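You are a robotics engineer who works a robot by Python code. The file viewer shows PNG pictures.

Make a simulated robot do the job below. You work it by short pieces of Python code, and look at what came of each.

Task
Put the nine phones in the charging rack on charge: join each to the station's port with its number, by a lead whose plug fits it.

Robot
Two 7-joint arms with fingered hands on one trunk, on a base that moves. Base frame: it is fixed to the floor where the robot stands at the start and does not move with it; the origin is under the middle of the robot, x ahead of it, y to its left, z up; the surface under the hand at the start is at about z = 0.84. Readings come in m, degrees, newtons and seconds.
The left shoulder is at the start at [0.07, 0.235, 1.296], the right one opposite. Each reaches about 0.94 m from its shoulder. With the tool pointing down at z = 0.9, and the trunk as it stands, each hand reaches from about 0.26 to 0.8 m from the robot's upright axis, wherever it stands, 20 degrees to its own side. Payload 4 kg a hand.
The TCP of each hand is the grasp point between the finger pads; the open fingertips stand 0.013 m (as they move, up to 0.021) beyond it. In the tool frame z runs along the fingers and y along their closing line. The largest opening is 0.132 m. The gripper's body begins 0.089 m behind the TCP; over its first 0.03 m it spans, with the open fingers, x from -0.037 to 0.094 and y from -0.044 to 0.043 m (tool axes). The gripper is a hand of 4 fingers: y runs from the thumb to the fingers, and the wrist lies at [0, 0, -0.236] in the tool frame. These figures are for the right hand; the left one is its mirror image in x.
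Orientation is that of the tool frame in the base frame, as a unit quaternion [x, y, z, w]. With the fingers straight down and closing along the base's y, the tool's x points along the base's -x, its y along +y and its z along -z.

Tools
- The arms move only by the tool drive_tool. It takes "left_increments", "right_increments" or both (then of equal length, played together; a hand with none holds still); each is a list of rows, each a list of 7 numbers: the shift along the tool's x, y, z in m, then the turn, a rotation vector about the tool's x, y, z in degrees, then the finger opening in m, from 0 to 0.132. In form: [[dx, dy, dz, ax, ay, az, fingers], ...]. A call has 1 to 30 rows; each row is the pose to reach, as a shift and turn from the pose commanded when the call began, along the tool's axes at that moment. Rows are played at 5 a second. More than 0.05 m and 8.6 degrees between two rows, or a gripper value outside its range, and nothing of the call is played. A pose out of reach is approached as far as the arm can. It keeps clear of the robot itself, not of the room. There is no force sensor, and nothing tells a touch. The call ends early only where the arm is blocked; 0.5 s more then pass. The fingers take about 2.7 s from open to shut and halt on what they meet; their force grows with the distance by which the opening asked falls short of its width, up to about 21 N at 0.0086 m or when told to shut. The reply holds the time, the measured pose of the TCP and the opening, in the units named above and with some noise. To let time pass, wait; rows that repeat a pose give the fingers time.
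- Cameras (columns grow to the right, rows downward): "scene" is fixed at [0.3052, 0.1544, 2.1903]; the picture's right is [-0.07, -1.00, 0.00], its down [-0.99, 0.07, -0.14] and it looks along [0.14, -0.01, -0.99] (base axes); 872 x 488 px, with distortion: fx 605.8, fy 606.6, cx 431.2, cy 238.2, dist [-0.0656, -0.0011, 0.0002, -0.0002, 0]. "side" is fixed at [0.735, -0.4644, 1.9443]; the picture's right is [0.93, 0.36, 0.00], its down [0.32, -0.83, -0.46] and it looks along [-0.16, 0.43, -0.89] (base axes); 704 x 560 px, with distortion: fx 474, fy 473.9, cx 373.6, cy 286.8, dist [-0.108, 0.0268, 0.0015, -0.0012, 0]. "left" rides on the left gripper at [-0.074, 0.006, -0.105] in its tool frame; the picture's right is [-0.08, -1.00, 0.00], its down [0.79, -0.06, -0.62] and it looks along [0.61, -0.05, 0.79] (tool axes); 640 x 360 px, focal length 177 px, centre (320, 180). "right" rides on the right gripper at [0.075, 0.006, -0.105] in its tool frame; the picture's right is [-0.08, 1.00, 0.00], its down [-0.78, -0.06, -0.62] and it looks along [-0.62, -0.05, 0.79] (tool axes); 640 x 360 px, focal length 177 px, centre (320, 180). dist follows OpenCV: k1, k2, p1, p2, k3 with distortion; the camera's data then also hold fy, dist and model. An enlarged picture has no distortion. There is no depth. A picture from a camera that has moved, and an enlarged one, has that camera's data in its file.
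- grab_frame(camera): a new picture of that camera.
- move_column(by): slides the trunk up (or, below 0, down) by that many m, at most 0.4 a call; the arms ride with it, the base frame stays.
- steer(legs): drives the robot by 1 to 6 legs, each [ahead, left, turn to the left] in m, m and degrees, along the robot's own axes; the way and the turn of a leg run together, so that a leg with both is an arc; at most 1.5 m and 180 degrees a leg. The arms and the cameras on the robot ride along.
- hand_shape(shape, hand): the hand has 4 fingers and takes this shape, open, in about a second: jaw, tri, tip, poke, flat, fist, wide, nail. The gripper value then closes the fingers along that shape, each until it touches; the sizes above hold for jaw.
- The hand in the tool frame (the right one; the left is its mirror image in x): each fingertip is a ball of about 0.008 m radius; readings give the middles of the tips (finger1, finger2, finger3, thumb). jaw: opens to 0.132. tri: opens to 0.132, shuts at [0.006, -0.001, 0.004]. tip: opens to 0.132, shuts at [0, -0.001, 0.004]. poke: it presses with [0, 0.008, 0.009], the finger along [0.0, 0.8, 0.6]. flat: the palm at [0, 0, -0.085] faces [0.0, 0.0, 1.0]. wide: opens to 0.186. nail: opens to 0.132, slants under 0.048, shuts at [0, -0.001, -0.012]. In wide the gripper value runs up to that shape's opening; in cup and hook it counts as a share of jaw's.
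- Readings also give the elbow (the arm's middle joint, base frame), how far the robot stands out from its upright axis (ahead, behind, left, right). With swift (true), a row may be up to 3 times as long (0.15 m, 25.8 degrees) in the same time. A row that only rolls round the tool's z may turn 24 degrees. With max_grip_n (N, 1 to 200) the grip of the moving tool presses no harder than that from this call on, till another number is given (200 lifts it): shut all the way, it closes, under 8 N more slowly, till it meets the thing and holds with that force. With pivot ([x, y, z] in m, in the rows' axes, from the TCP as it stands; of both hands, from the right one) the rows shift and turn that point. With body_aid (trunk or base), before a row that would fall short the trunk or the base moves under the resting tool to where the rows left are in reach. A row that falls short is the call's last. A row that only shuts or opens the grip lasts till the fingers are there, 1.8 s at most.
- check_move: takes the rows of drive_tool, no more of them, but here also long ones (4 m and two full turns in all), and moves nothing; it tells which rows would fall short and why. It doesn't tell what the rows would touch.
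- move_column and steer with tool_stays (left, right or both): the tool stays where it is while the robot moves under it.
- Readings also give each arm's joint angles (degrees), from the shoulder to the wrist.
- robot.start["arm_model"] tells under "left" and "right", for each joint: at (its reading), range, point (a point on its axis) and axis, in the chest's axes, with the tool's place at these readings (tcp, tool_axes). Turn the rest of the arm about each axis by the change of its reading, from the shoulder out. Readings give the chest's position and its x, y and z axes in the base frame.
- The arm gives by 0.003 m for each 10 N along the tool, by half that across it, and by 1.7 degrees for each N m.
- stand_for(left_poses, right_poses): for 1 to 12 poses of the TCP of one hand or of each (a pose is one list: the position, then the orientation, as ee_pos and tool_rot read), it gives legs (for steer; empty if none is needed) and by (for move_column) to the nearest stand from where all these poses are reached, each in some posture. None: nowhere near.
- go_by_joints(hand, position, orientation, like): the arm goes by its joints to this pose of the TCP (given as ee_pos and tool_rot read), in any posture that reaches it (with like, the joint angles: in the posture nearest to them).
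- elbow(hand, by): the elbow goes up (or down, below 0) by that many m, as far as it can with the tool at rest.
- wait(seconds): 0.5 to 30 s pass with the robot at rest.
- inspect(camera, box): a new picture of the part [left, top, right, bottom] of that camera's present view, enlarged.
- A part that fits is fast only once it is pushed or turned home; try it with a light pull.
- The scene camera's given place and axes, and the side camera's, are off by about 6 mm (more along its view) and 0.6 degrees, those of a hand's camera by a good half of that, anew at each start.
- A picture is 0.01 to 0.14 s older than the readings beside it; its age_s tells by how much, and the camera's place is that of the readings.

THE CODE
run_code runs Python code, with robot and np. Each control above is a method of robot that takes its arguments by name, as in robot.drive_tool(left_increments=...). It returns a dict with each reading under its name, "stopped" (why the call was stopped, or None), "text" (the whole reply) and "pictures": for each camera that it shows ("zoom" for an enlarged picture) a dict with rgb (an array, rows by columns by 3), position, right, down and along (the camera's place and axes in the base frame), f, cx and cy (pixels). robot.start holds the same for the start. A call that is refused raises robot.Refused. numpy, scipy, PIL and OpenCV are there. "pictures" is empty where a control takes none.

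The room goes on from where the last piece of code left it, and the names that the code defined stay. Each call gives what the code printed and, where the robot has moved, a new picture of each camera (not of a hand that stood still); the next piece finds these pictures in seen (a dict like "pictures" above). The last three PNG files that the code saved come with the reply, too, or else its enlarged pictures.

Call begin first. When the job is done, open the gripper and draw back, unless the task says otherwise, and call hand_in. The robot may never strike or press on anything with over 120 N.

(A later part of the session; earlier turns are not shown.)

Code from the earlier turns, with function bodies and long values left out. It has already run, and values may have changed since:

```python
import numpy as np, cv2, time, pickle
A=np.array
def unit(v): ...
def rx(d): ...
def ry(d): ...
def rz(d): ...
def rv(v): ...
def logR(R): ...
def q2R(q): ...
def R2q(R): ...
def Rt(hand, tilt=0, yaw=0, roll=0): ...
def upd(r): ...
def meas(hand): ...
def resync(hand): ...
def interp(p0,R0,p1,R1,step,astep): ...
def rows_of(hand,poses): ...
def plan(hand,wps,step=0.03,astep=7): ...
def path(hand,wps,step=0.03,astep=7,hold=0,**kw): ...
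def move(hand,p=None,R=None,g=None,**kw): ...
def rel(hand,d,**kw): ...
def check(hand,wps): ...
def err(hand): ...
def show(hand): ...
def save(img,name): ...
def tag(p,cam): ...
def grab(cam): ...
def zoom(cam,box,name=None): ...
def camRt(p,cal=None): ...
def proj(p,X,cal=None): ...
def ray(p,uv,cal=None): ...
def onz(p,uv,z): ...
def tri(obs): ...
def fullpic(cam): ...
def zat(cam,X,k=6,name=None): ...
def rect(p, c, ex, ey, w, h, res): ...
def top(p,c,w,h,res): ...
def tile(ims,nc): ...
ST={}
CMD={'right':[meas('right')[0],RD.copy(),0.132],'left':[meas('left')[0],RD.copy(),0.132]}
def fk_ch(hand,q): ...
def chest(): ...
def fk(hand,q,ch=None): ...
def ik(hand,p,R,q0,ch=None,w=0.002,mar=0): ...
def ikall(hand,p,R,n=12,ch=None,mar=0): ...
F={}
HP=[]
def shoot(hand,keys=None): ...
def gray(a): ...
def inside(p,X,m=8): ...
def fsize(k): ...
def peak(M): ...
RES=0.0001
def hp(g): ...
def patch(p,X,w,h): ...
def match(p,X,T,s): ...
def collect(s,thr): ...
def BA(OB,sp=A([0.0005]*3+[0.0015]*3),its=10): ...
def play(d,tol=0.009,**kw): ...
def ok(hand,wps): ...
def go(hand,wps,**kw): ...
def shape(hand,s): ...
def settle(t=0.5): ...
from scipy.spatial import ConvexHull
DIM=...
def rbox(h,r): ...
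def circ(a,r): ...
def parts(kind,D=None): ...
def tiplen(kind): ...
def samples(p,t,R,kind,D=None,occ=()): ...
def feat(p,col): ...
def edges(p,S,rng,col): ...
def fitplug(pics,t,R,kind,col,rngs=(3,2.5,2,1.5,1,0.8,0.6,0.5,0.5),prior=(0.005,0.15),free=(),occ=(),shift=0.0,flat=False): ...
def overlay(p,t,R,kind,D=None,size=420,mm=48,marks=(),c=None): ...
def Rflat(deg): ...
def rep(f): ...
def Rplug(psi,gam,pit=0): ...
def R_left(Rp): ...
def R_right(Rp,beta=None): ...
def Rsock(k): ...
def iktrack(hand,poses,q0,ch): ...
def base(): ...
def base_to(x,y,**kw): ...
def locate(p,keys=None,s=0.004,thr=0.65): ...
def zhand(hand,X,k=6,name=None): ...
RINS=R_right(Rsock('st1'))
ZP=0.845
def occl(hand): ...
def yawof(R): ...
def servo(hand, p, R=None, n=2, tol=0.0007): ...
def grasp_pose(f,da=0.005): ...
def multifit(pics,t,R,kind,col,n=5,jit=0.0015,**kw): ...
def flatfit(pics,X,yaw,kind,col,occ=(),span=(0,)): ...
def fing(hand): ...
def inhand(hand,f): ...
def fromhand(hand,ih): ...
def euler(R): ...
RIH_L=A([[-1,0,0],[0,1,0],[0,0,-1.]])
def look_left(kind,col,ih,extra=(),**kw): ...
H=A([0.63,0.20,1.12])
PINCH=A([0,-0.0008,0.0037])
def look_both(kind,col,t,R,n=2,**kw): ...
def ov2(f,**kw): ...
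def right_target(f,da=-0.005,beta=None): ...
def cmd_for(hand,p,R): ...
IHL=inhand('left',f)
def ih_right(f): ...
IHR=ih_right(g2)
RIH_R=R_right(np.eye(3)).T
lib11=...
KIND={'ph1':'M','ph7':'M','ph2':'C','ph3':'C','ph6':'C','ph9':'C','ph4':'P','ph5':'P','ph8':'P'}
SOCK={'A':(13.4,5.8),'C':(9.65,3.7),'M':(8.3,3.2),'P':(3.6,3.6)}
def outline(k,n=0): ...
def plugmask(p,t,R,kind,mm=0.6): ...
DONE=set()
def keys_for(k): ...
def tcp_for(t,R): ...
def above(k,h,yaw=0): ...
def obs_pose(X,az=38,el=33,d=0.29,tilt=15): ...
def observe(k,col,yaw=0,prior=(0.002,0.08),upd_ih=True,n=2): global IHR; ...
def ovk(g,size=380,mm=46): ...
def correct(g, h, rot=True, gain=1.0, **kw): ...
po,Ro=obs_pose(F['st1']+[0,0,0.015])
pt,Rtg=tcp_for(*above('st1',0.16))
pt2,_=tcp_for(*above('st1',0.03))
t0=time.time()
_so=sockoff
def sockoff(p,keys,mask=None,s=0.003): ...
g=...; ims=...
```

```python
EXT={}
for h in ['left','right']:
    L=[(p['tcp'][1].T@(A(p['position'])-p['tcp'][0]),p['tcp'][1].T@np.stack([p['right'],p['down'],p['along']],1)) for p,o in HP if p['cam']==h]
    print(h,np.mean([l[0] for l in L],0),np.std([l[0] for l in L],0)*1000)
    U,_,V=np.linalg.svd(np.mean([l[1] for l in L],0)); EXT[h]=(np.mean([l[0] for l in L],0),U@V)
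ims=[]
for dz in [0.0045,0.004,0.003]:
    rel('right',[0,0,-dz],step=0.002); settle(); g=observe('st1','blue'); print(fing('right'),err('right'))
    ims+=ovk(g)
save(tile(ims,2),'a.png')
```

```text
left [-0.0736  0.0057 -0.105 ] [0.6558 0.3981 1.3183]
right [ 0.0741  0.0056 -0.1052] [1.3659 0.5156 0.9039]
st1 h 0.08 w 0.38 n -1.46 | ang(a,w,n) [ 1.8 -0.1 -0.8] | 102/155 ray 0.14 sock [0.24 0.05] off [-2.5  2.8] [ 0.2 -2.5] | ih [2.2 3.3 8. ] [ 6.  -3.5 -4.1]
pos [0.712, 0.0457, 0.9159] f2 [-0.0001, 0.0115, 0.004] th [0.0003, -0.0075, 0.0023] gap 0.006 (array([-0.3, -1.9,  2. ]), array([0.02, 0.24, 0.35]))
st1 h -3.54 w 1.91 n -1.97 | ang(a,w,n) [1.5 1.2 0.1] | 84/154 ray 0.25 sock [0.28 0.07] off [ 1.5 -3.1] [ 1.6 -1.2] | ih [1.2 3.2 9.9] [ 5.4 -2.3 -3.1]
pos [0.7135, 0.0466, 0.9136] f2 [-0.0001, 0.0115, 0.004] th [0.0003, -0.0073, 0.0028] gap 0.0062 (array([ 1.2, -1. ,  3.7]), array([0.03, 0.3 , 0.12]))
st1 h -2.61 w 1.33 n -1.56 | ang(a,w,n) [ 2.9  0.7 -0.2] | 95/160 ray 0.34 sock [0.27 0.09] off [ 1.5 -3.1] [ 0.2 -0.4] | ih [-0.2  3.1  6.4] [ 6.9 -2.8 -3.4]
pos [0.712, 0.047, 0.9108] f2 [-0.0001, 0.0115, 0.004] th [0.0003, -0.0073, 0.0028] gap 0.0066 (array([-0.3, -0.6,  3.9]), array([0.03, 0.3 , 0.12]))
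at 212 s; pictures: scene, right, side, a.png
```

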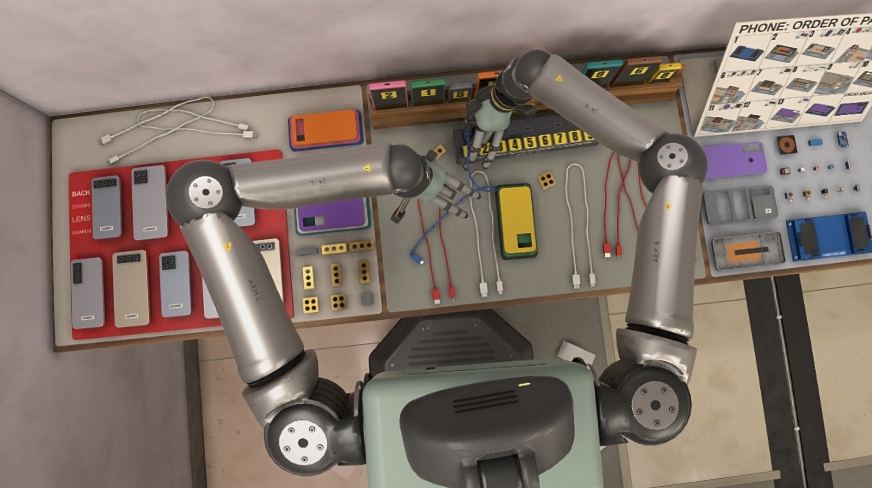

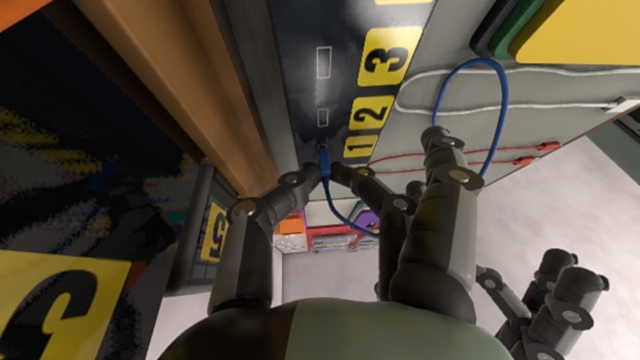

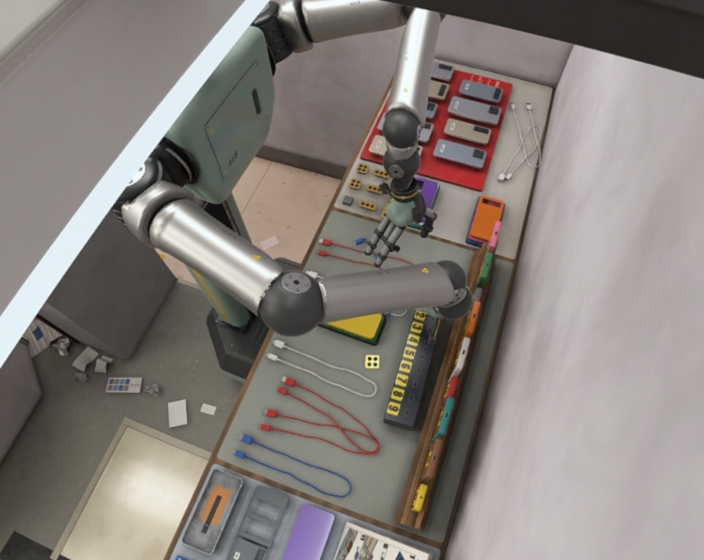

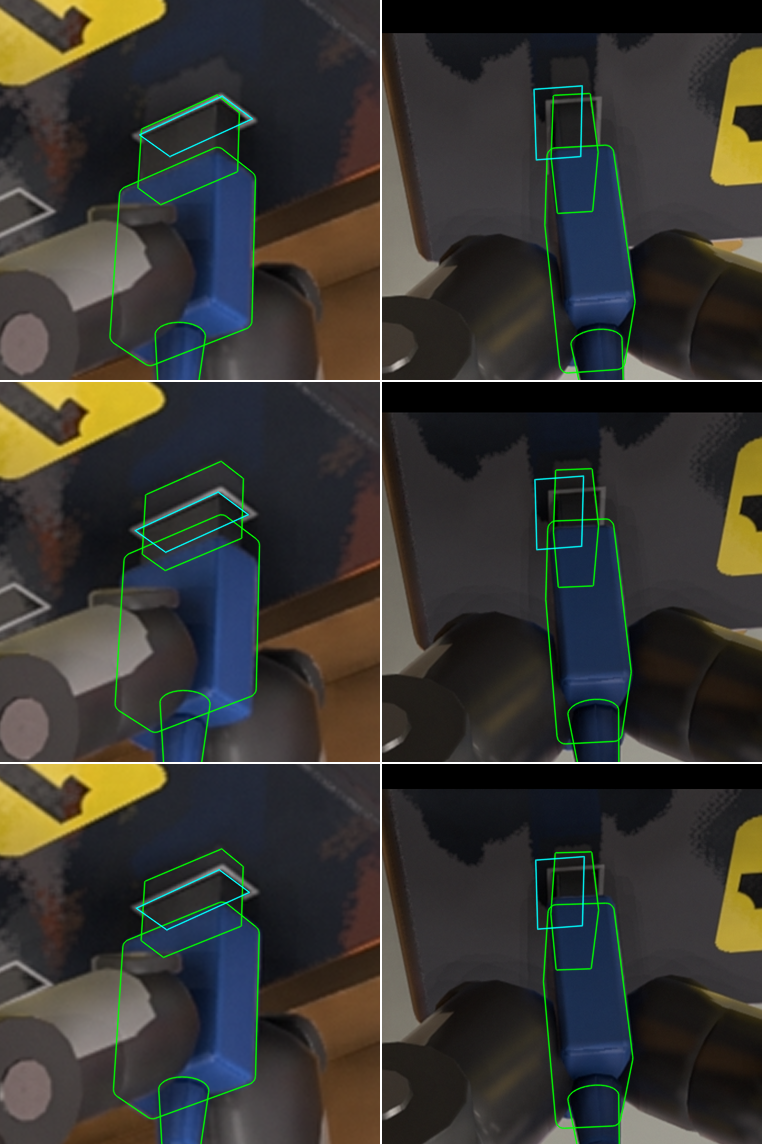

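```python
lib12=r'''
_samples0=globals().get('_samples0',samples)
ZCUT=[None]
def samples(p,t,R,kind,D=None,occ=()):
    S,ppm=_samples0(p,t,R,kind,D,occ)
    if ZCUT[0] is not None: S=[s for s in S if s[0]!=1]
    return S,ppm
def depth(k,col,ref,R0,pic=None):
    # ref: corrected left picture taken from the same place; the tip is taken to be in the socket
    kind=KIND[k]; p=pic or zhand('left',F[k]+[0,0,0.012],6); q=dict(p)
    for key in('position','right','down','along'): q[key]=ref[key]
    ZCUT[0]=0
    try:
        best=None; oc=occl('right'); Ls=DIM[kind]['Ls']/1000
        for d in np.arange(-0.001,Ls+0.001,0.0015):
            t=F[k]+A([0,0,-d])-R0[:,0]*tiplen(kind)
            f=fitplug([q],t,R0,kind,col,occ=oc,prior=(0.0006,0.04),rngs=(1.2,0.8,0.6,0.5))
            if best is None or f['good']>best['good']: best=f
        f=best
        # slide along the sight line till the plug's axis passes the socket's middle
        c=camRt(q)[1]; u=unit(f['t']-c); a=f['R'][:,0]
        M=np.c_[u,a]; s=np.linalg.lstsq(M,F[k]-f['t'],rcond=None)[0]; f['t']=f['t']+u*s[0]
        f['miss']=np.linalg.norm(f['t']+a*s[1]-F[k])*1000; f['depth']=(tiplen(kind)-s[1])*1000
    finally: ZCUT[0]=None
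    f['pics']=[q]; f['sh']=np.zeros((1,3)); f['k']=k
    print('%s depth %.2f of %.1f miss %.2f ang %s %d/%d | cmd z %.4f err %s gap %s'%(k,f['depth'],DIM[kind]['Ls'],f['miss'],np.degrees(logR(R0.T@f['R'])).round(1),f['good'],f['n'],CMD['right'][0][2],err('right')[0],ST['r']['right_finger_gap']))
    return f
'''
open('lib12.py','w').write(lib12); exec(lib12)
p=zhand('left',F['st1']+[0,0,0.012],6); REF=dict(p); REF['position']=A(p['position'])-A([-0.0023,0.0026,0])
ims=[]
f=depth('st1','blue',REF,Rsock('st1'),p); ims+=ovk(f)
for dz in [0.002,0.002,0.002]:
    rel('right',[0,0,-dz],step=0.002,max_grip_n=20); settle(); f=depth('st1','blue',REF,Rsock('st1')); ims+=ovk(f)
save(tile(ims,2),'a.png')
```

```text
st1 depth -1.39 of 9.0 miss 0.04 ang [-0.2  0.3  0.1] 11/59 | cmd z 0.9069 err [-0.3 -0.6  3.9] gap 0.0066
st1 depth -1.01 of 9.0 miss 0.03 ang [-0.2  0.1 -0.2] 14/58 | cmd z 0.9049 err [-1.  -1.4  6.2] gap 0.0067
st1 depth 3.76 of 9.0 miss 0.50 ang [-0.4  0.  -0.5] 17/56 | cmd z 0.9029 err [-1.3 -0.9  5. ] gap 0.0068
st1 depth 0.03 of 9.0 miss 0.31 ang [ 0.4 -0.6  0.7] 10/60 | cmd z 0.9009 err [-0.1 -0.6  5.1] gap 0.0069
at 215 s; pictures: scene, right, side, a.png
```

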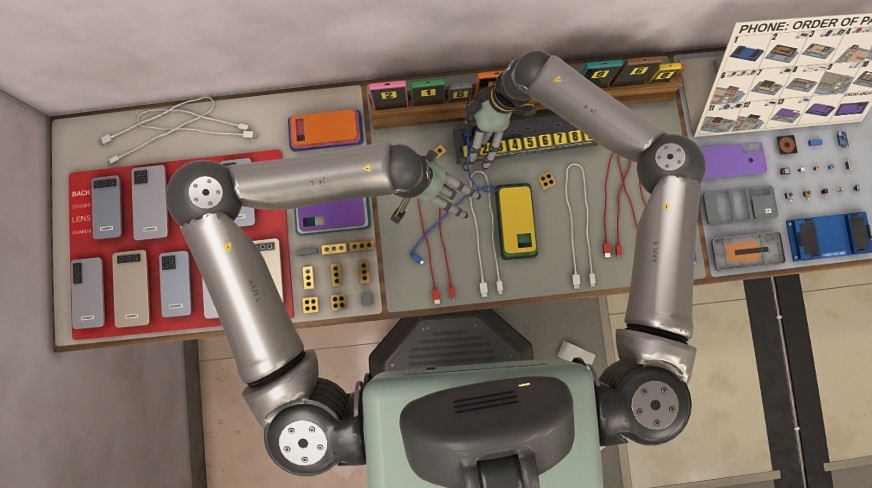

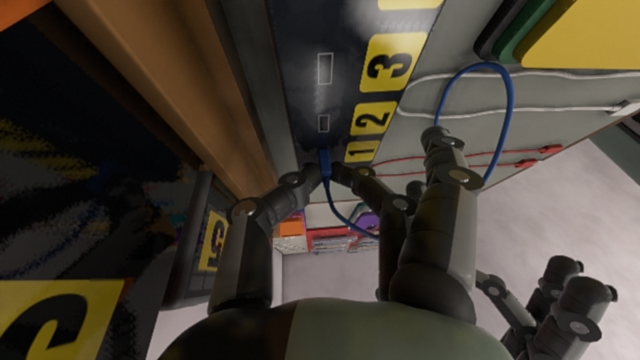

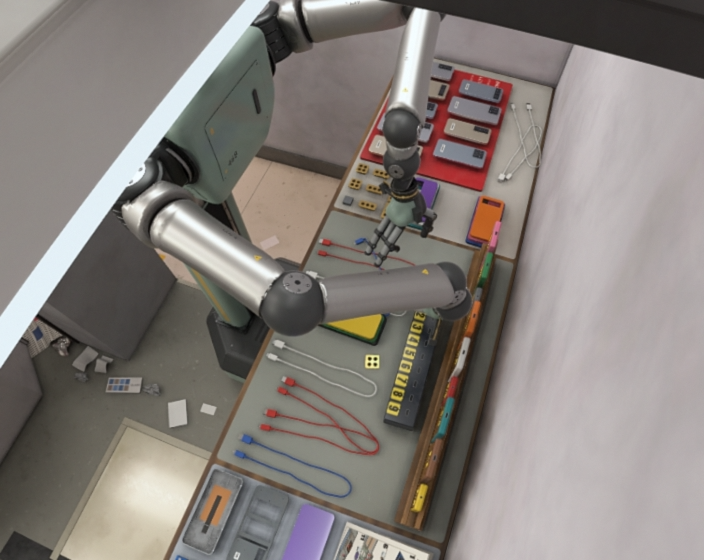

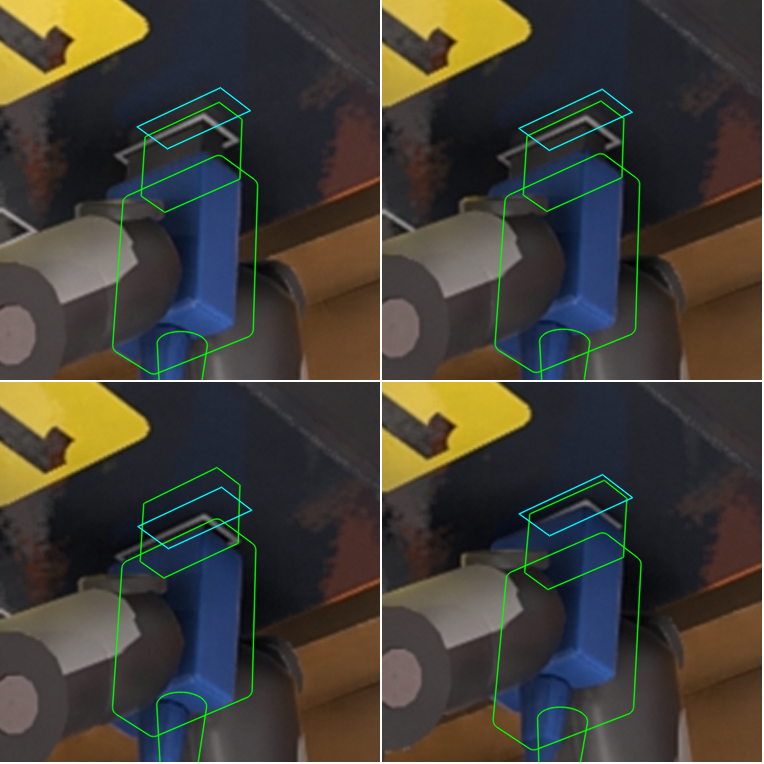

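```python
def regleft(k,ks=None):
    p=zhand('left',F[k]+[0,-0.02,0.01],4); i=int(k[2])
    ks=ks or [(1,'st%d'%j) for j in range(i+1,min(10,i+4))]
    off,c=_so(p,ks,None,0.006); q=dict(p); q['position']=A(p['position'])-off; print('reg',off*1000,round(c,2)); return q
REF=regleft('st1'); ims=[]
f=depth('st1','blue',REF,Rsock('st1')); ims+=ovk(f)
for dz in [0.002,0.001]:
    rel('right',[0,0,-dz],step=0.002); settle(); f=depth('st1','blue',REF,Rsock('st1')); ims+=ovk(f)
ims.append(zhand('right',F['st1']+[0,0,0.008],6)['rgb'])
save(tile(ims,2),'a.png')
```

```text
reg [ 1.5541 -2.6463  0.    ] 0.18
st1 depth 8.26 of 9.0 miss 0.62 ang [ 0.2 -2.7  0.8] 40/50 | cmd z 0.9009 err [-0.1 -0.6  5.1] gap 0.0069
st1 depth 8.69 of 9.0 miss 0.67 ang [ 0.9 -1.4 -0.3] 42/52 | cmd z 0.8989 err [0.3 0.2 7.3] gap 0.0069
st1 depth 9.10 of 9.0 miss 0.36 ang [-0.4  1.5 -0.2] 45/53 | cmd z 0.8979 err [-0.   0.1  8.1] gap 0.0069
at 217 s; pictures: scene, side, a.png
```

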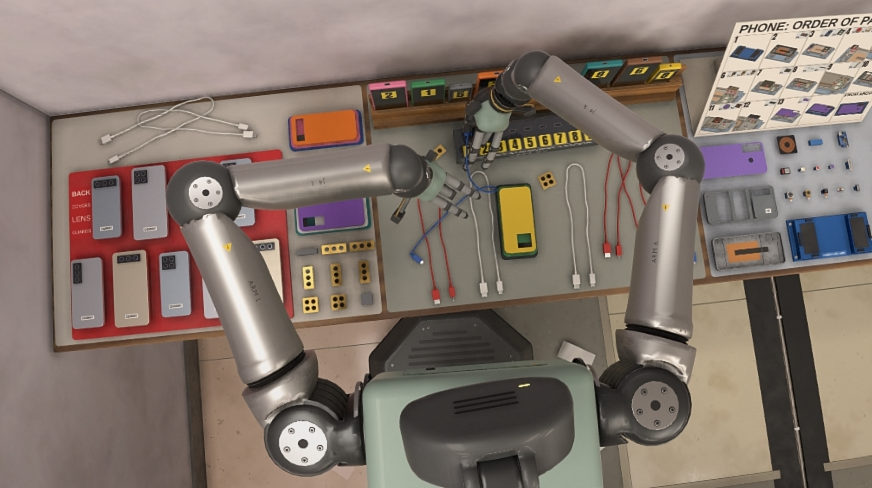

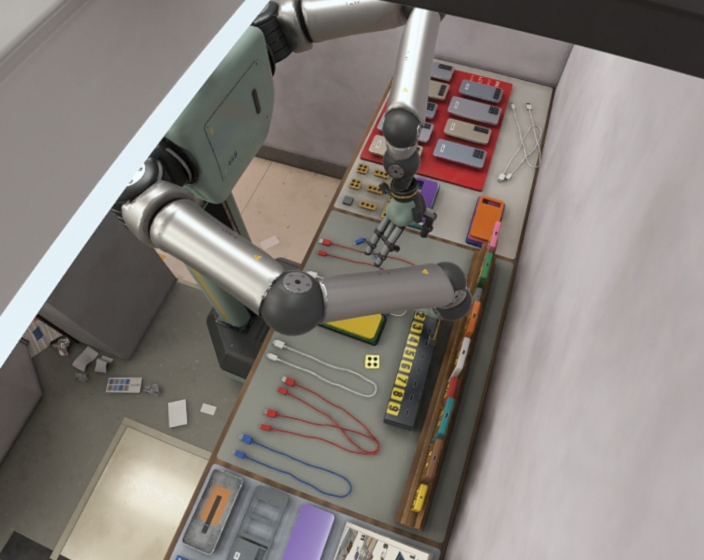

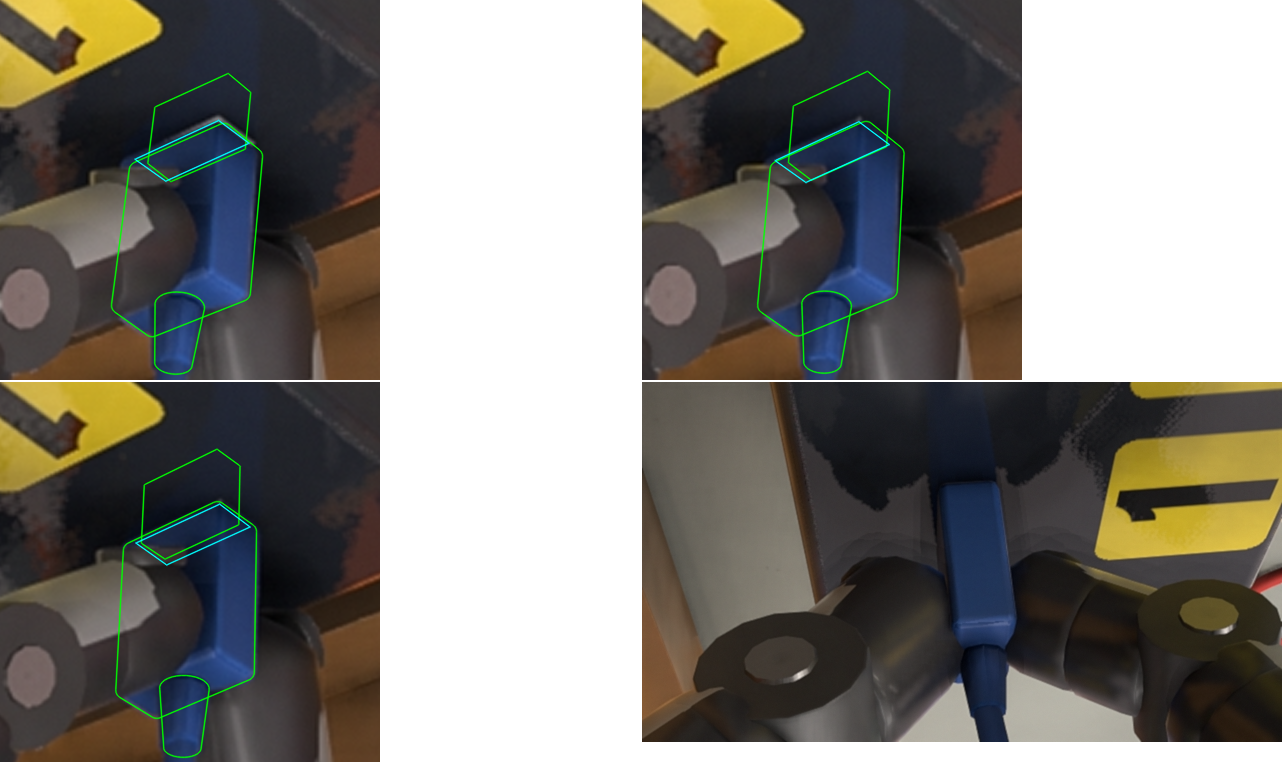

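```python
rel('right',[0,0,0.0075],step=0.003); f=depth('st1','blue',REF,Rsock('st1'))
rel('right',[0,0,0.0012]); settle(); f=depth('st1','blue',REF,Rsock('st1')); ims=ovk(f)
rel('right',[0,0,-0.003]); rel('right',[0,0,0.0015])
move('right',g=0.028,hold=1)
P0=CMD['right'][0].copy()
go('right',[(P0+[0,-0.02,0.02],None),(P0+[-0.01,-0.07,0.07],None),(P0+[-0.05,-0.12,0.15],None)],step=0.012); settle(1.0)
DONE.add('st1')
REF=regleft('st1'); f=depth('st1','blue',REF,Rsock('st1')); ims+=ovk(f)
ims.append(zat('scene',[0.6,0.1,0.86],3)['rgb'])
save(tile([tile(ims[:2],2),ims[2]],1),'a.png')
```

```text
st1 depth 8.15 of 9.0 miss 0.19 ang [-0.2 -2.7 -0.4] 38/48 | cmd z 0.9054 err [-0.6 -1.8  1.1] gap 0.0074
st1 depth 8.58 of 9.0 miss 0.06 ang [-0.6 -2.9 -0.2] 37/49 | cmd z 0.9066 err [-0.8 -1.9  0.1] gap 0.0069
reg [-1.7722  0.4613  0.    ] 0.82
st1 depth 9.69 of 9.0 miss 0.21 ang [-2.8  1.5  1.2] 63/77 | cmd z 1.0551 err [-0.3 -0.9  0.3] gap 0.0277
at 227 s; pictures: scene, right, side, a.png
```

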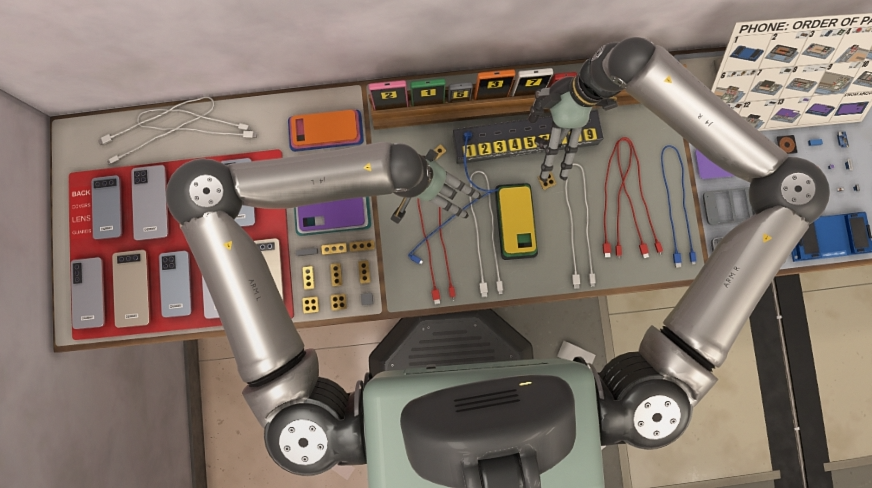

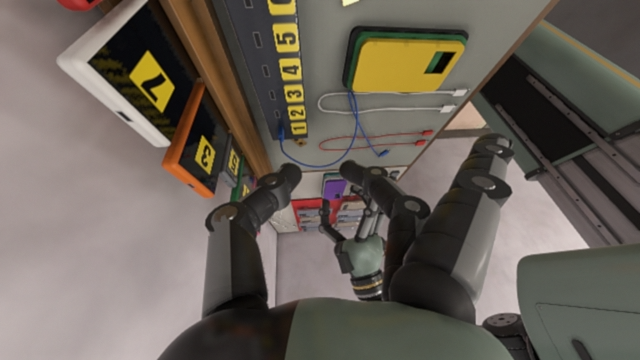

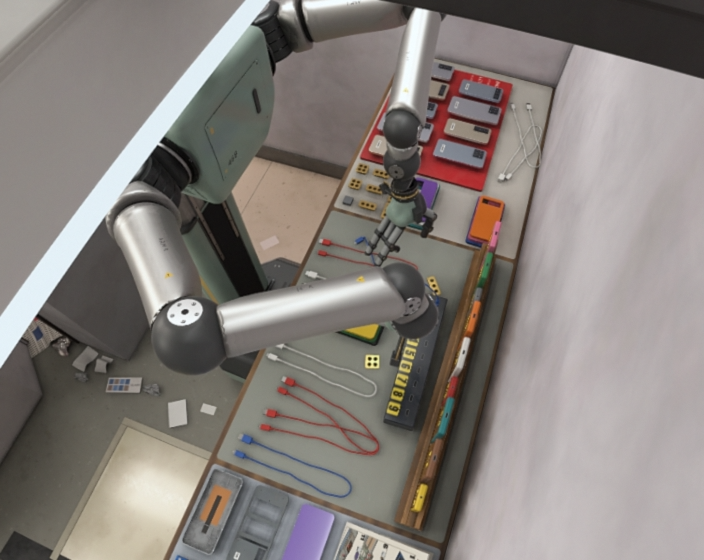

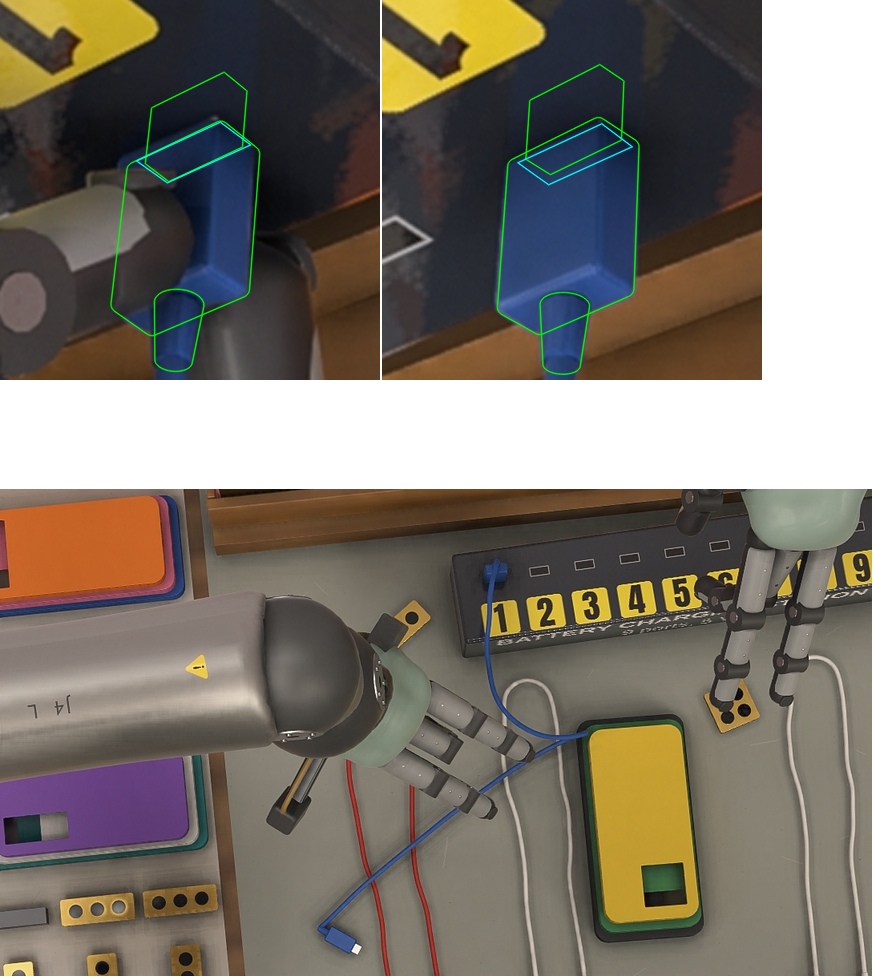

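```python
go('left',[(CMD['left'][0]+[-0.02,0.05,0.06],None)])
ps=zat('scene',[0.47,0.17,0.85],6); pd=zat('side',[0.47,0.17,0.85],6)
print(zat('side',[0.55,0.1,0.88],3,'b.png')['f'])
save(tile([ps['rgb'],pd['rgb']],2),'a.png')
```

```text
1407.3
at 228 s; pictures: scene, left, side, b.png, a.png
```

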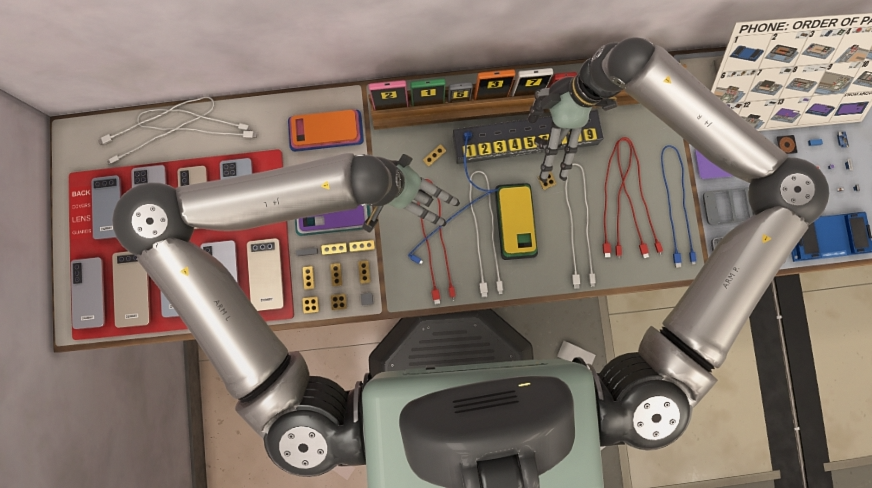

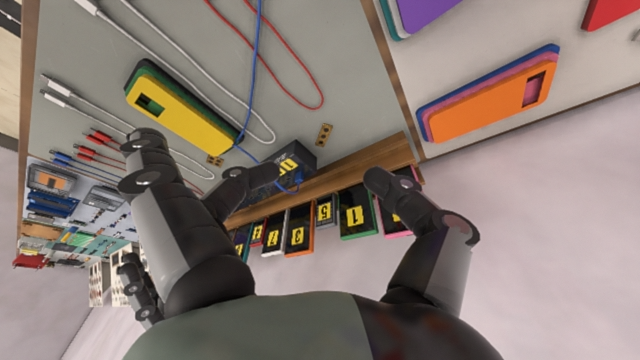

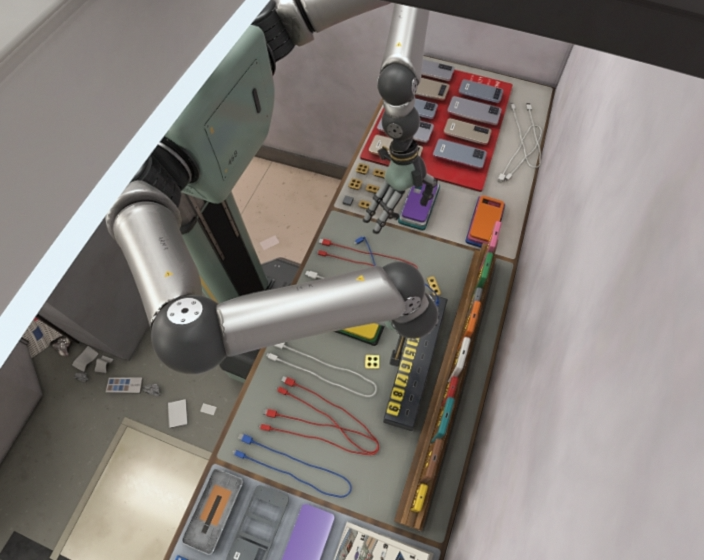

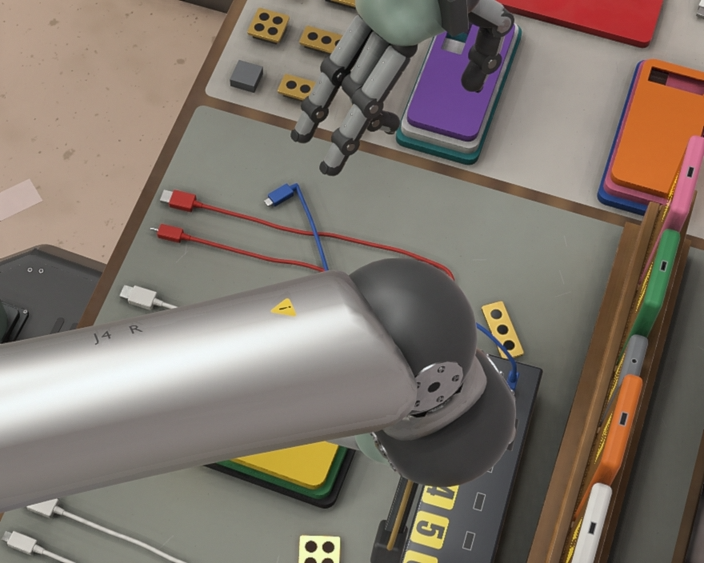

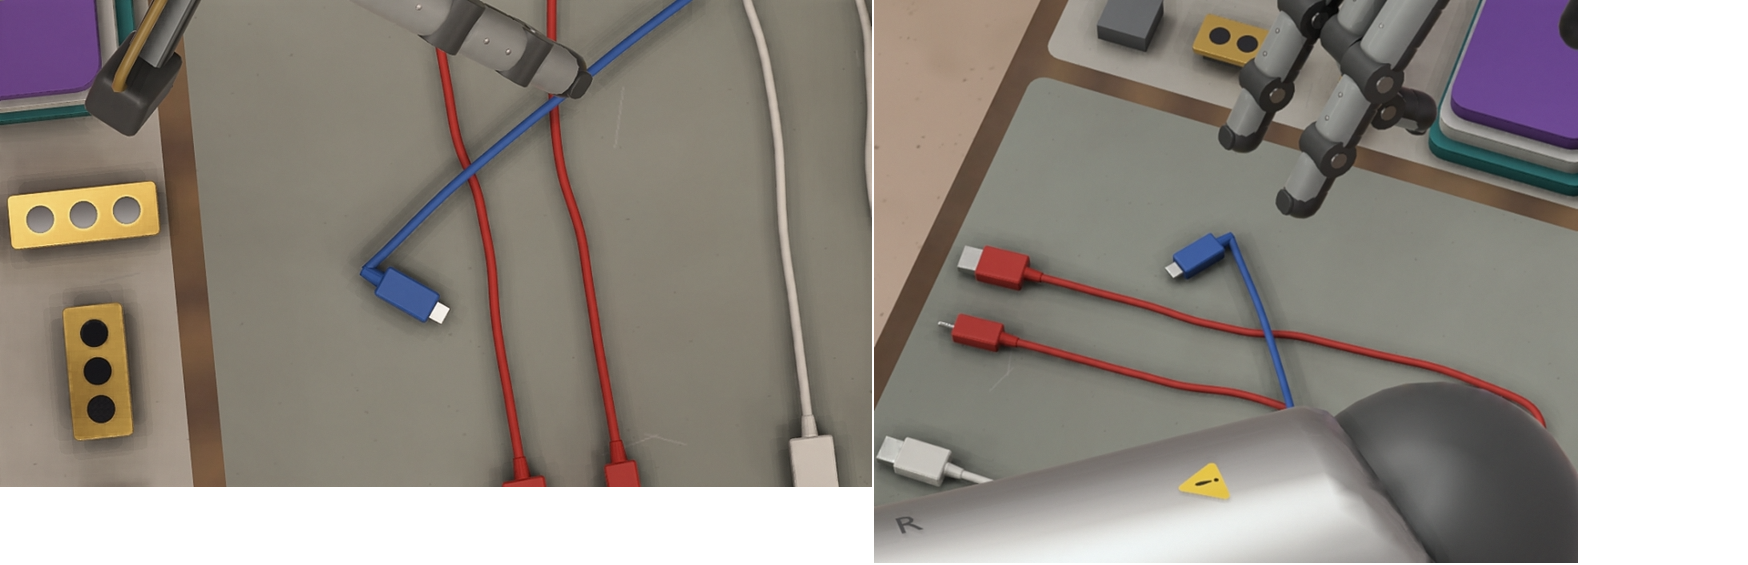

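```python
lib13=r'''
EXT['left']=(A([-0.0745,0.0057,-0.105]),EXT['left'][1]); EXT['right']=(A([0.0745,0.0057,-0.105]),EXT['right'][1])
def tcp_pic(p):
    R=np.stack([p['right'],p['down'],p['along']],1); U,_,V=np.linalg.svd(R); R=U@V@EXT[p['cam']][1].T
    return A(p['position'])-R@EXT[p['cam']][0],R
def ih_of(p,t,R):
    pp,RR=tcp_pic(p); return RR.T@(t-pp),RR.T@R
def of_ih(p,ih):
    pp,RR=tcp_pic(p); return pp+RR@ih[0],RR@ih[1]
def cmd_rel(p,pt,Rt_):
    pp,RR=tcp_pic(p); c=p['cmd']; return c[0]+c[1]@(RR.T@(pt-pp)), c[1]@RR.T@Rt_
def wrap(a): return (a+180)%360-180
def pick_look(kind,col,X,yaw,span=(0,),z=0.88,via=None):
    W=DIM[kind]['W']/1000; Rg=Rt('left',0,wrap(yaw-180)); a=rz(yaw)[:,0]; gp=A([X[0],X[1],0])+a*0.004
    if ST['r']['left_shape']!='nail': shape('left','nail')
    go('left',(via or [])+[([gp[0],gp[1],max(z+0.06,min(CMD['left'][0][2],1.0))],Rg,W+0.010),([gp[0],gp[1],z],Rg)])
    pl=zhand('left',[X[0],X[1],ZP],4)
    f=flatfit([pl],X,yaw,kind,col,occ=occl('left'),span=span); f['pics']=[pl]; f['sh']=np.zeros((1,3))
    print('plug',f['t'],round(yawof(f['R']),1),rep(f)); return f
def pick_do(f,col,da=0.004,dy=0.0008,force=5,zt=0.8365):
    global IHL
    kind=f['kind']; gp,Rg=grasp_pose(f,da); gp=gp+Rg[:,1]*dy
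    pc,_=cmd_rel(f['pics'][0],gp,Rg)
    go('left',[([pc[0],pc[1],0.868],Rg),([pc[0],pc[1],0.850],Rg)],step=0.012)
    pl=zhand('left',f['t'],6); g=flatfit([pl],f['t'],yawof(f['R']),kind,col,occ=occl('left'))
    gp,Rg=grasp_pose(g,da); gp=gp+Rg[:,1]*dy; pc2,_=cmd_rel(pl,gp,Rg); d=pc2[:2]-pc[:2]
    print('fine',d*1000,rep(g),'zerr',err('left')[0][2]); ims=[overlay(pl,g['t'],g['R'],kind,size=318)]
    if np.linalg.norm(d)>0.004: print('too far; using first'); pc2=pc
    path('left',[([pc2[0],pc2[1],0.846],Rg),([pc2[0],pc2[1],zt],Rg)],step=0.004); print(fing('left'))
    move('left',g=0.0,hold=4,max_grip_n=force)
    rel('left',[0,0,0.016],step=0.008); print(fing('left'))
    IHL=(A([da,-0.002,-0.0075]),RIH_L.copy())
    t,R=fromhand('left',IHL); pl=zhand('left',t,6); t,R=of_ih(pl,IHL)
    h=multifit([pl],t,R,kind,col,occ=occl('left'),prior=(0.002,0.1),n=4); IHL=ih_of(pl,h['t'],h['R'])
    print('in hand',IHL[0]*1000,euler(RIH_L.T@IHL[1]),rep(h)); ims.append(overlay(pl,h['t'],h['R'],kind,size=318))
    return ims
'''
open('lib13.py','w').write(lib13); exec(lib13)
X=onz(ps,(406,295),0.848); X2=onz(ps,(440,314),0.847); yaw=np.degrees(np.arctan2(*(X2-X)[[1,0]])); print(X,yaw)
f=flatfit([ps,pd],X,yaw,'M','blue'); print(f['t'],yawof(f['R']),rep(f))
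f=pick_look('M','blue',f['t'][:2],yawof(f['R']),via=[([0.5,0.18,1.02],Rt('left',0,0))]); show('left')
save(tile([f['pics'][0]['rgb']]+ov2(f,size=360),2),'a.png')
```

```text
[0.4512 0.1824 0.848 ] -123.13859020650582
[0.4515 0.1821 0.848 ] -123.5196544827374 good 103/209 rms 0.09 sd [0.06 0.07 0.26 0.17 0.17 0.25]
plug [0.4505 0.1829 0.8448] -123.8 good 83/93 rms 0.08 sd [0.07 0.14 0.27 0.17 0.17 0.18]
left pos [0.4497, 0.1758, 0.8806] err [ 0.4 -3.   0.6] [ 0.57 -0.09 -0.02] gap 0.0218 q [93.8, 18.3, -117.9, 124.9, -66.1, -12.0, 159.8] elb [0.5108, 0.4204, 1.3136]
at 232 s; pictures: scene, left, side, a.png
```

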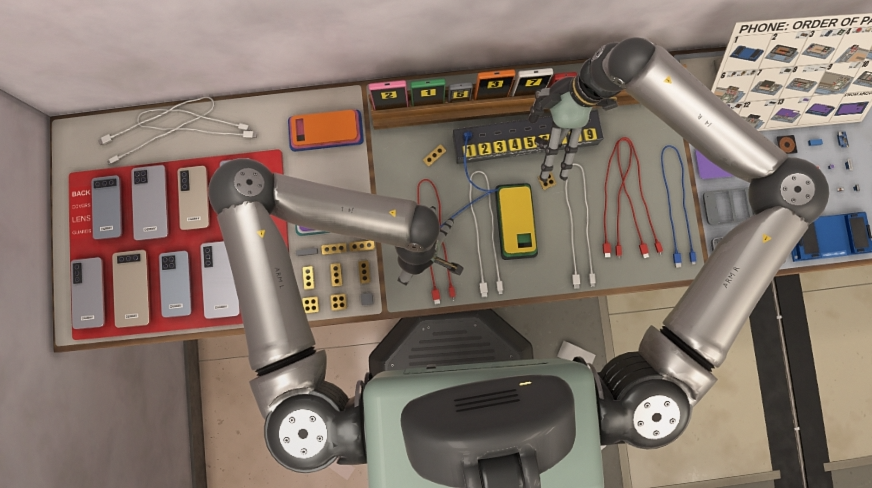

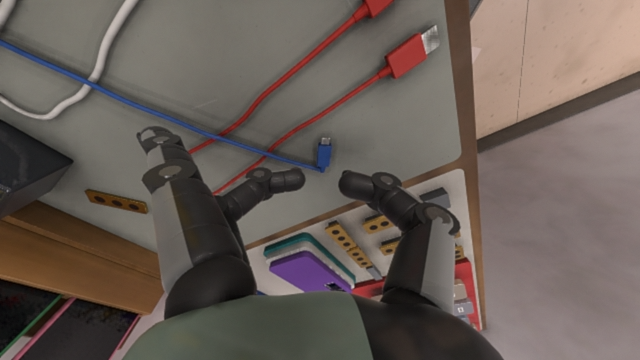

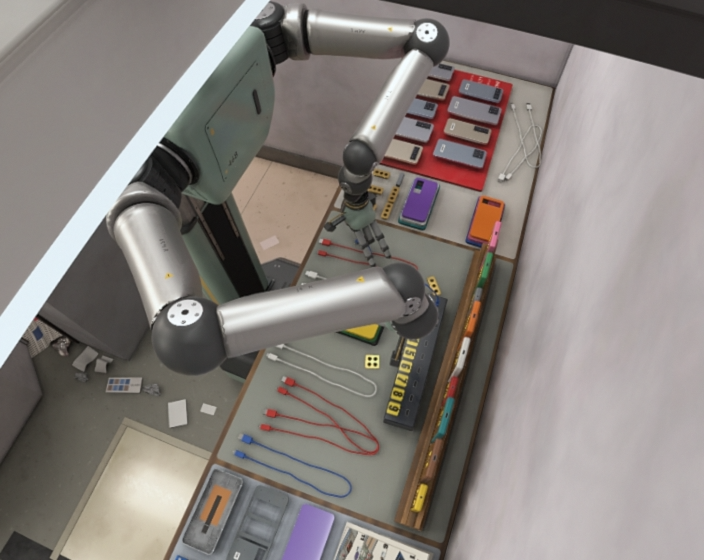

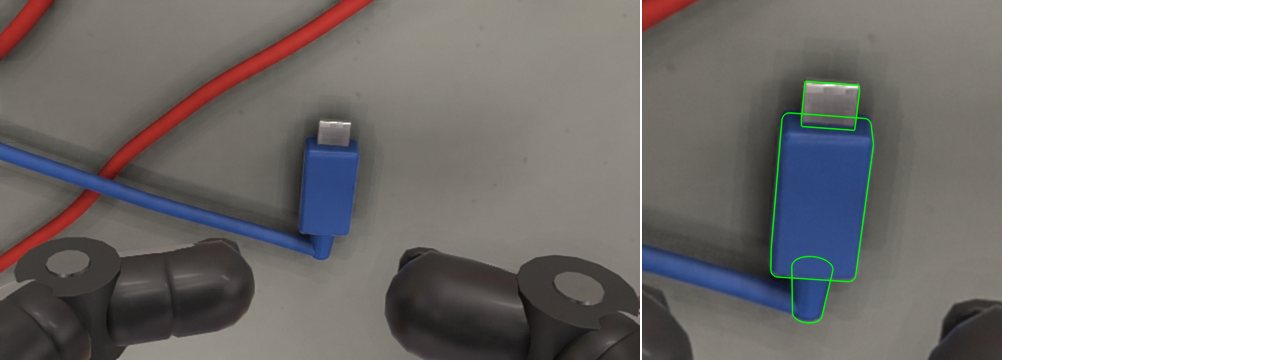

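```python
ims=pick_do(f,'blue'); save(tile(ims,2),'a.png')
```

```text
fine [-0.2542 -0.1203] good 80/89 rms 0.07 sd [0.08 0.14 0.26 0.17 0.17 0.17] zerr -0.8
pos [0.45, 0.1798, 0.8368] f2 [0.0, 0.019, -0.0115] th [-0.0005, -0.0208, -0.0122] gap 0.0223
pos [0.4511, 0.1797, 0.8511] f2 [0.0003, 0.01, -0.0113] th [-0.0006, -0.0148, -0.0134] gap 0.0076
in hand [ 2.7235 -1.7417 -7.6635] [ 1.6 -0.3 -2.1] good 43/50 rms 0.06 sd [0.28 0.57 0.81 1.36 1.03 0.26]
at 238 s; pictures: scene, left, side, a.png
```

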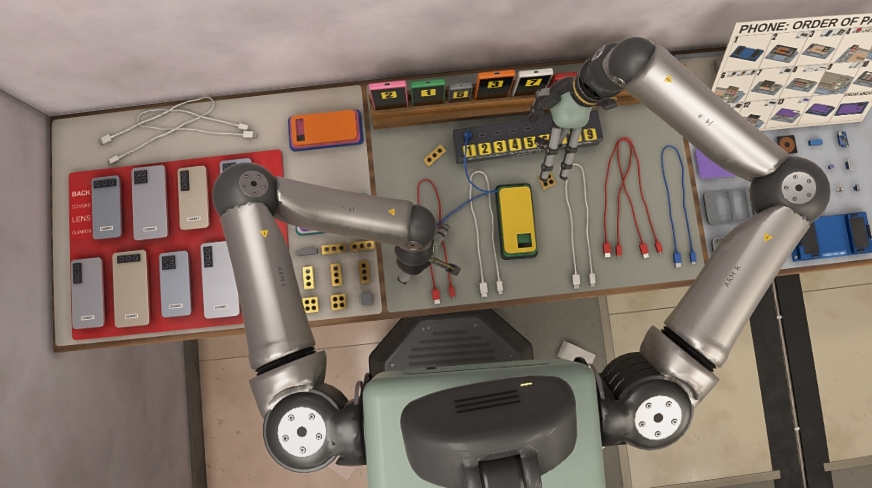

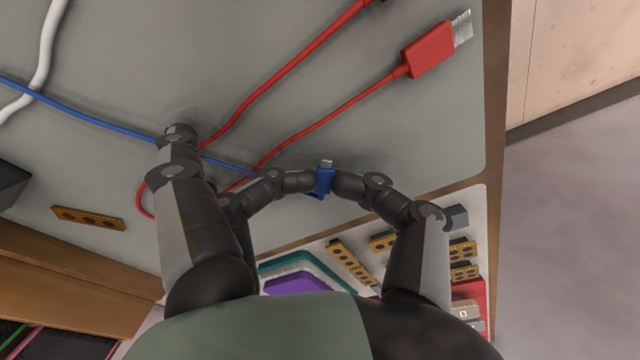

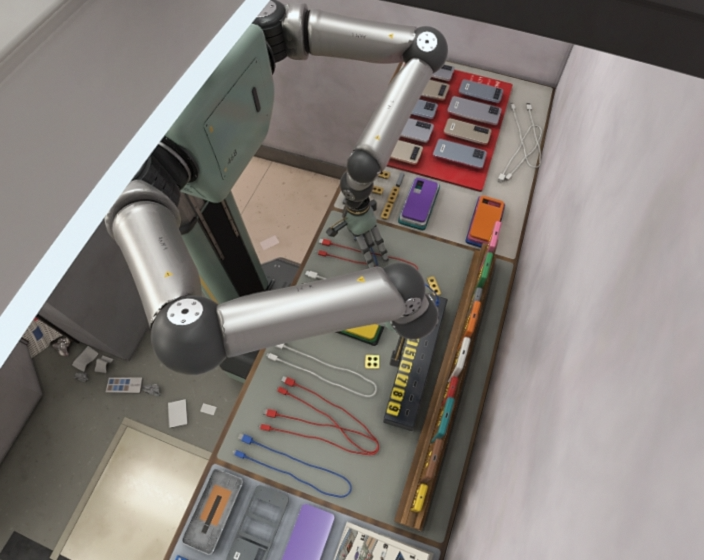

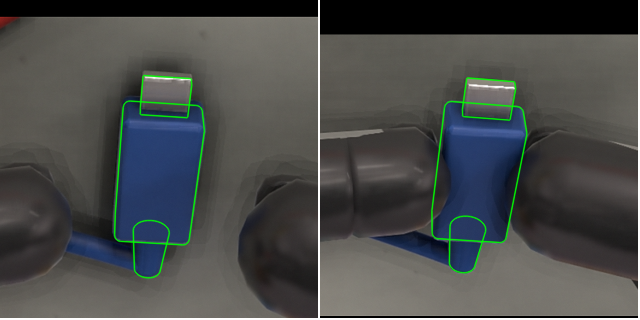

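```python
lib14=r'''
def look_both(kind,col,ih,n=2,prior=(0.002,0.1)):
    t,R=fromhand('left',ih); pl=zhand('left',t,6); pr=zhand('right',t,6); oc=np.r_[occl('left'),occl('right')]
    t,R=of_ih(pl,ih)
    f=multifit([pl],t,R,kind,col,n=4,occ=oc,prior=(0.002,0.15))
    f=multifit([pl,pr],f['t'],f['R'],kind,col,n=n,occ=oc,shift=0.0008,prior=prior)
    f['pics']=(pl,pr); return f
def right_target(f,da=-0.005,beta=None):
    RR=R_right(f['R'],beta); t=f['t']+f['sh'][1]
    return cmd_rel(f['pics'][1],t+f['R'][:,0]*da-RR@PINCH,RR)
def pass1(kind,col,H,ang=(62,55,30),via=(),rvia=(),beta=None):
    global IHL,HF
    H=A(H,float); Rp=Rplug(*ang); RL=R_left(Rp); RR=R_right(Rp,beta)
    wl=list(via)+[(H,RL)]; wr=list(rvia)+[(H-RR[:,2]*0.13+RR[:,0]*0.03,RR,0.024)]
    if not(ok('left',[(w[0],w[1]) for w in wl]) and ok('right',[(w[0],w[1]) for w in wr])): raise RuntimeError('reach')
    a=plan('left',wl,0.016,5); b=plan('right',wr,0.025,7)
    if len(b)<len(a): b=[(CMD['right'][0],CMD['right'][1],0.024)]*(len(a)-len(b))+b
    play({'left':a,'right':b}); print(fing('left'))
    f=look_both(kind,col,IHL); IHL=ih_of(f['pics'][0],f['t']+f['sh'][0],f['R']); print(rep(f),IHL[0]*1000,euler(RIH_L.T@IHL[1]),(f['sh'][1]-f['sh'][0])*1000)
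    HF=f; return ov2(f,size=318,mm=60)
def pass2(col,beta=None):
    global IHL,HF
    f=HF; pc,Rc_=right_target(f,beta=beta)
    go('right',[(pc-Rc_[:,2]*0.06+Rc_[:,0]*0.015,Rc_),(pc-Rc_[:,2]*0.022,Rc_)],step=0.02)
    f=look_both(f['kind'],col,IHL); IHL=ih_of(f['pics'][0],f['t']+f['sh'][0],f['R']); print(rep(f),IHL[0]*1000,euler(RIH_L.T@IHL[1]),(f['sh'][1]-f['sh'][0])*1000)
    pc,Rc_=right_target(f,beta=beta); print('to go',CMD['right'][1].T@(pc-CMD['right'][0])*1000,np.degrees(logR(CMD['right'][1].T@Rc_)))
    HF=f; return ov2(f,size=318,mm=60)
def pass3(col,beta=None,force=16):
    global IHR,HF
    f=HF; kind=f['kind']; pc,Rc_=right_target(f,beta=beta)
    move('right',pc,Rc_,step=0.008)
    move('right',g=0.0,hold=2,max_grip_n=force); print(fing('right'))
    if ST['r']['right_finger_gap']<0.003 or ST['r']['right_finger_gap']>0.011: raise RuntimeError('bad grip')
    move('left',g=0.034,hold=1)
    a_=f['R'][:,0]; n_=f['R'][:,2]
    go('left',[(CMD['left'][0]+a_*0.035,None),(CMD['left'][0]+a_*0.05+n_*0.02,None)],step=0.012); print(fing('right'))
    pl=zhand('left',f['t'],6); pr=zhand('right',f['t'],6); oc=np.r_[occl('left'),occl('right')]
    g=multifit([pl,pr],f['t'],f['R'],kind,col,n=4,occ=oc,shift=0.0008,prior=(0.003,0.15)); g['pics']=(pl,pr)
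    IHR=ih_of(pr,g['t']+g['sh'][1],g['R']); print('right holds',rep(g),IHR[0]*1000,euler(RIH_R.T@IHR[1])); HF=g
    return ov2(g,size=318,mm=60)
'''
open('lib14.py','w').write(lib14); exec(lib14)
ims=pass1('M','blue',[0.63,0.20,1.12],via=[([0.47,0.18,0.93],CMD['left'][1]),([0.55,0.2,1.04],Rt('left',0,-40))],rvia=[([0.62,-0.02,1.15],RINS)])
save(tile([tile(ims,2),zhand('right',H-[0,0,0.03],2.5)['rgb']],1),'a.png')
```

```text
pos [0.6289, 0.1978, 1.1199] f2 [0.0003, 0.01, -0.0113] th [-0.0006, -0.0148, -0.0134] gap 0.0078
good 71/112 rms 0.08 sd [0.6  0.72 0.69 0.56 0.37 0.26] [ 5.2229 -2.0486 -5.0657] [ 7.1 -1.8 -2.3] [-1.2375 -0.379   0.5064]
at 248 s; pictures: scene, right, left, side, a.png
```

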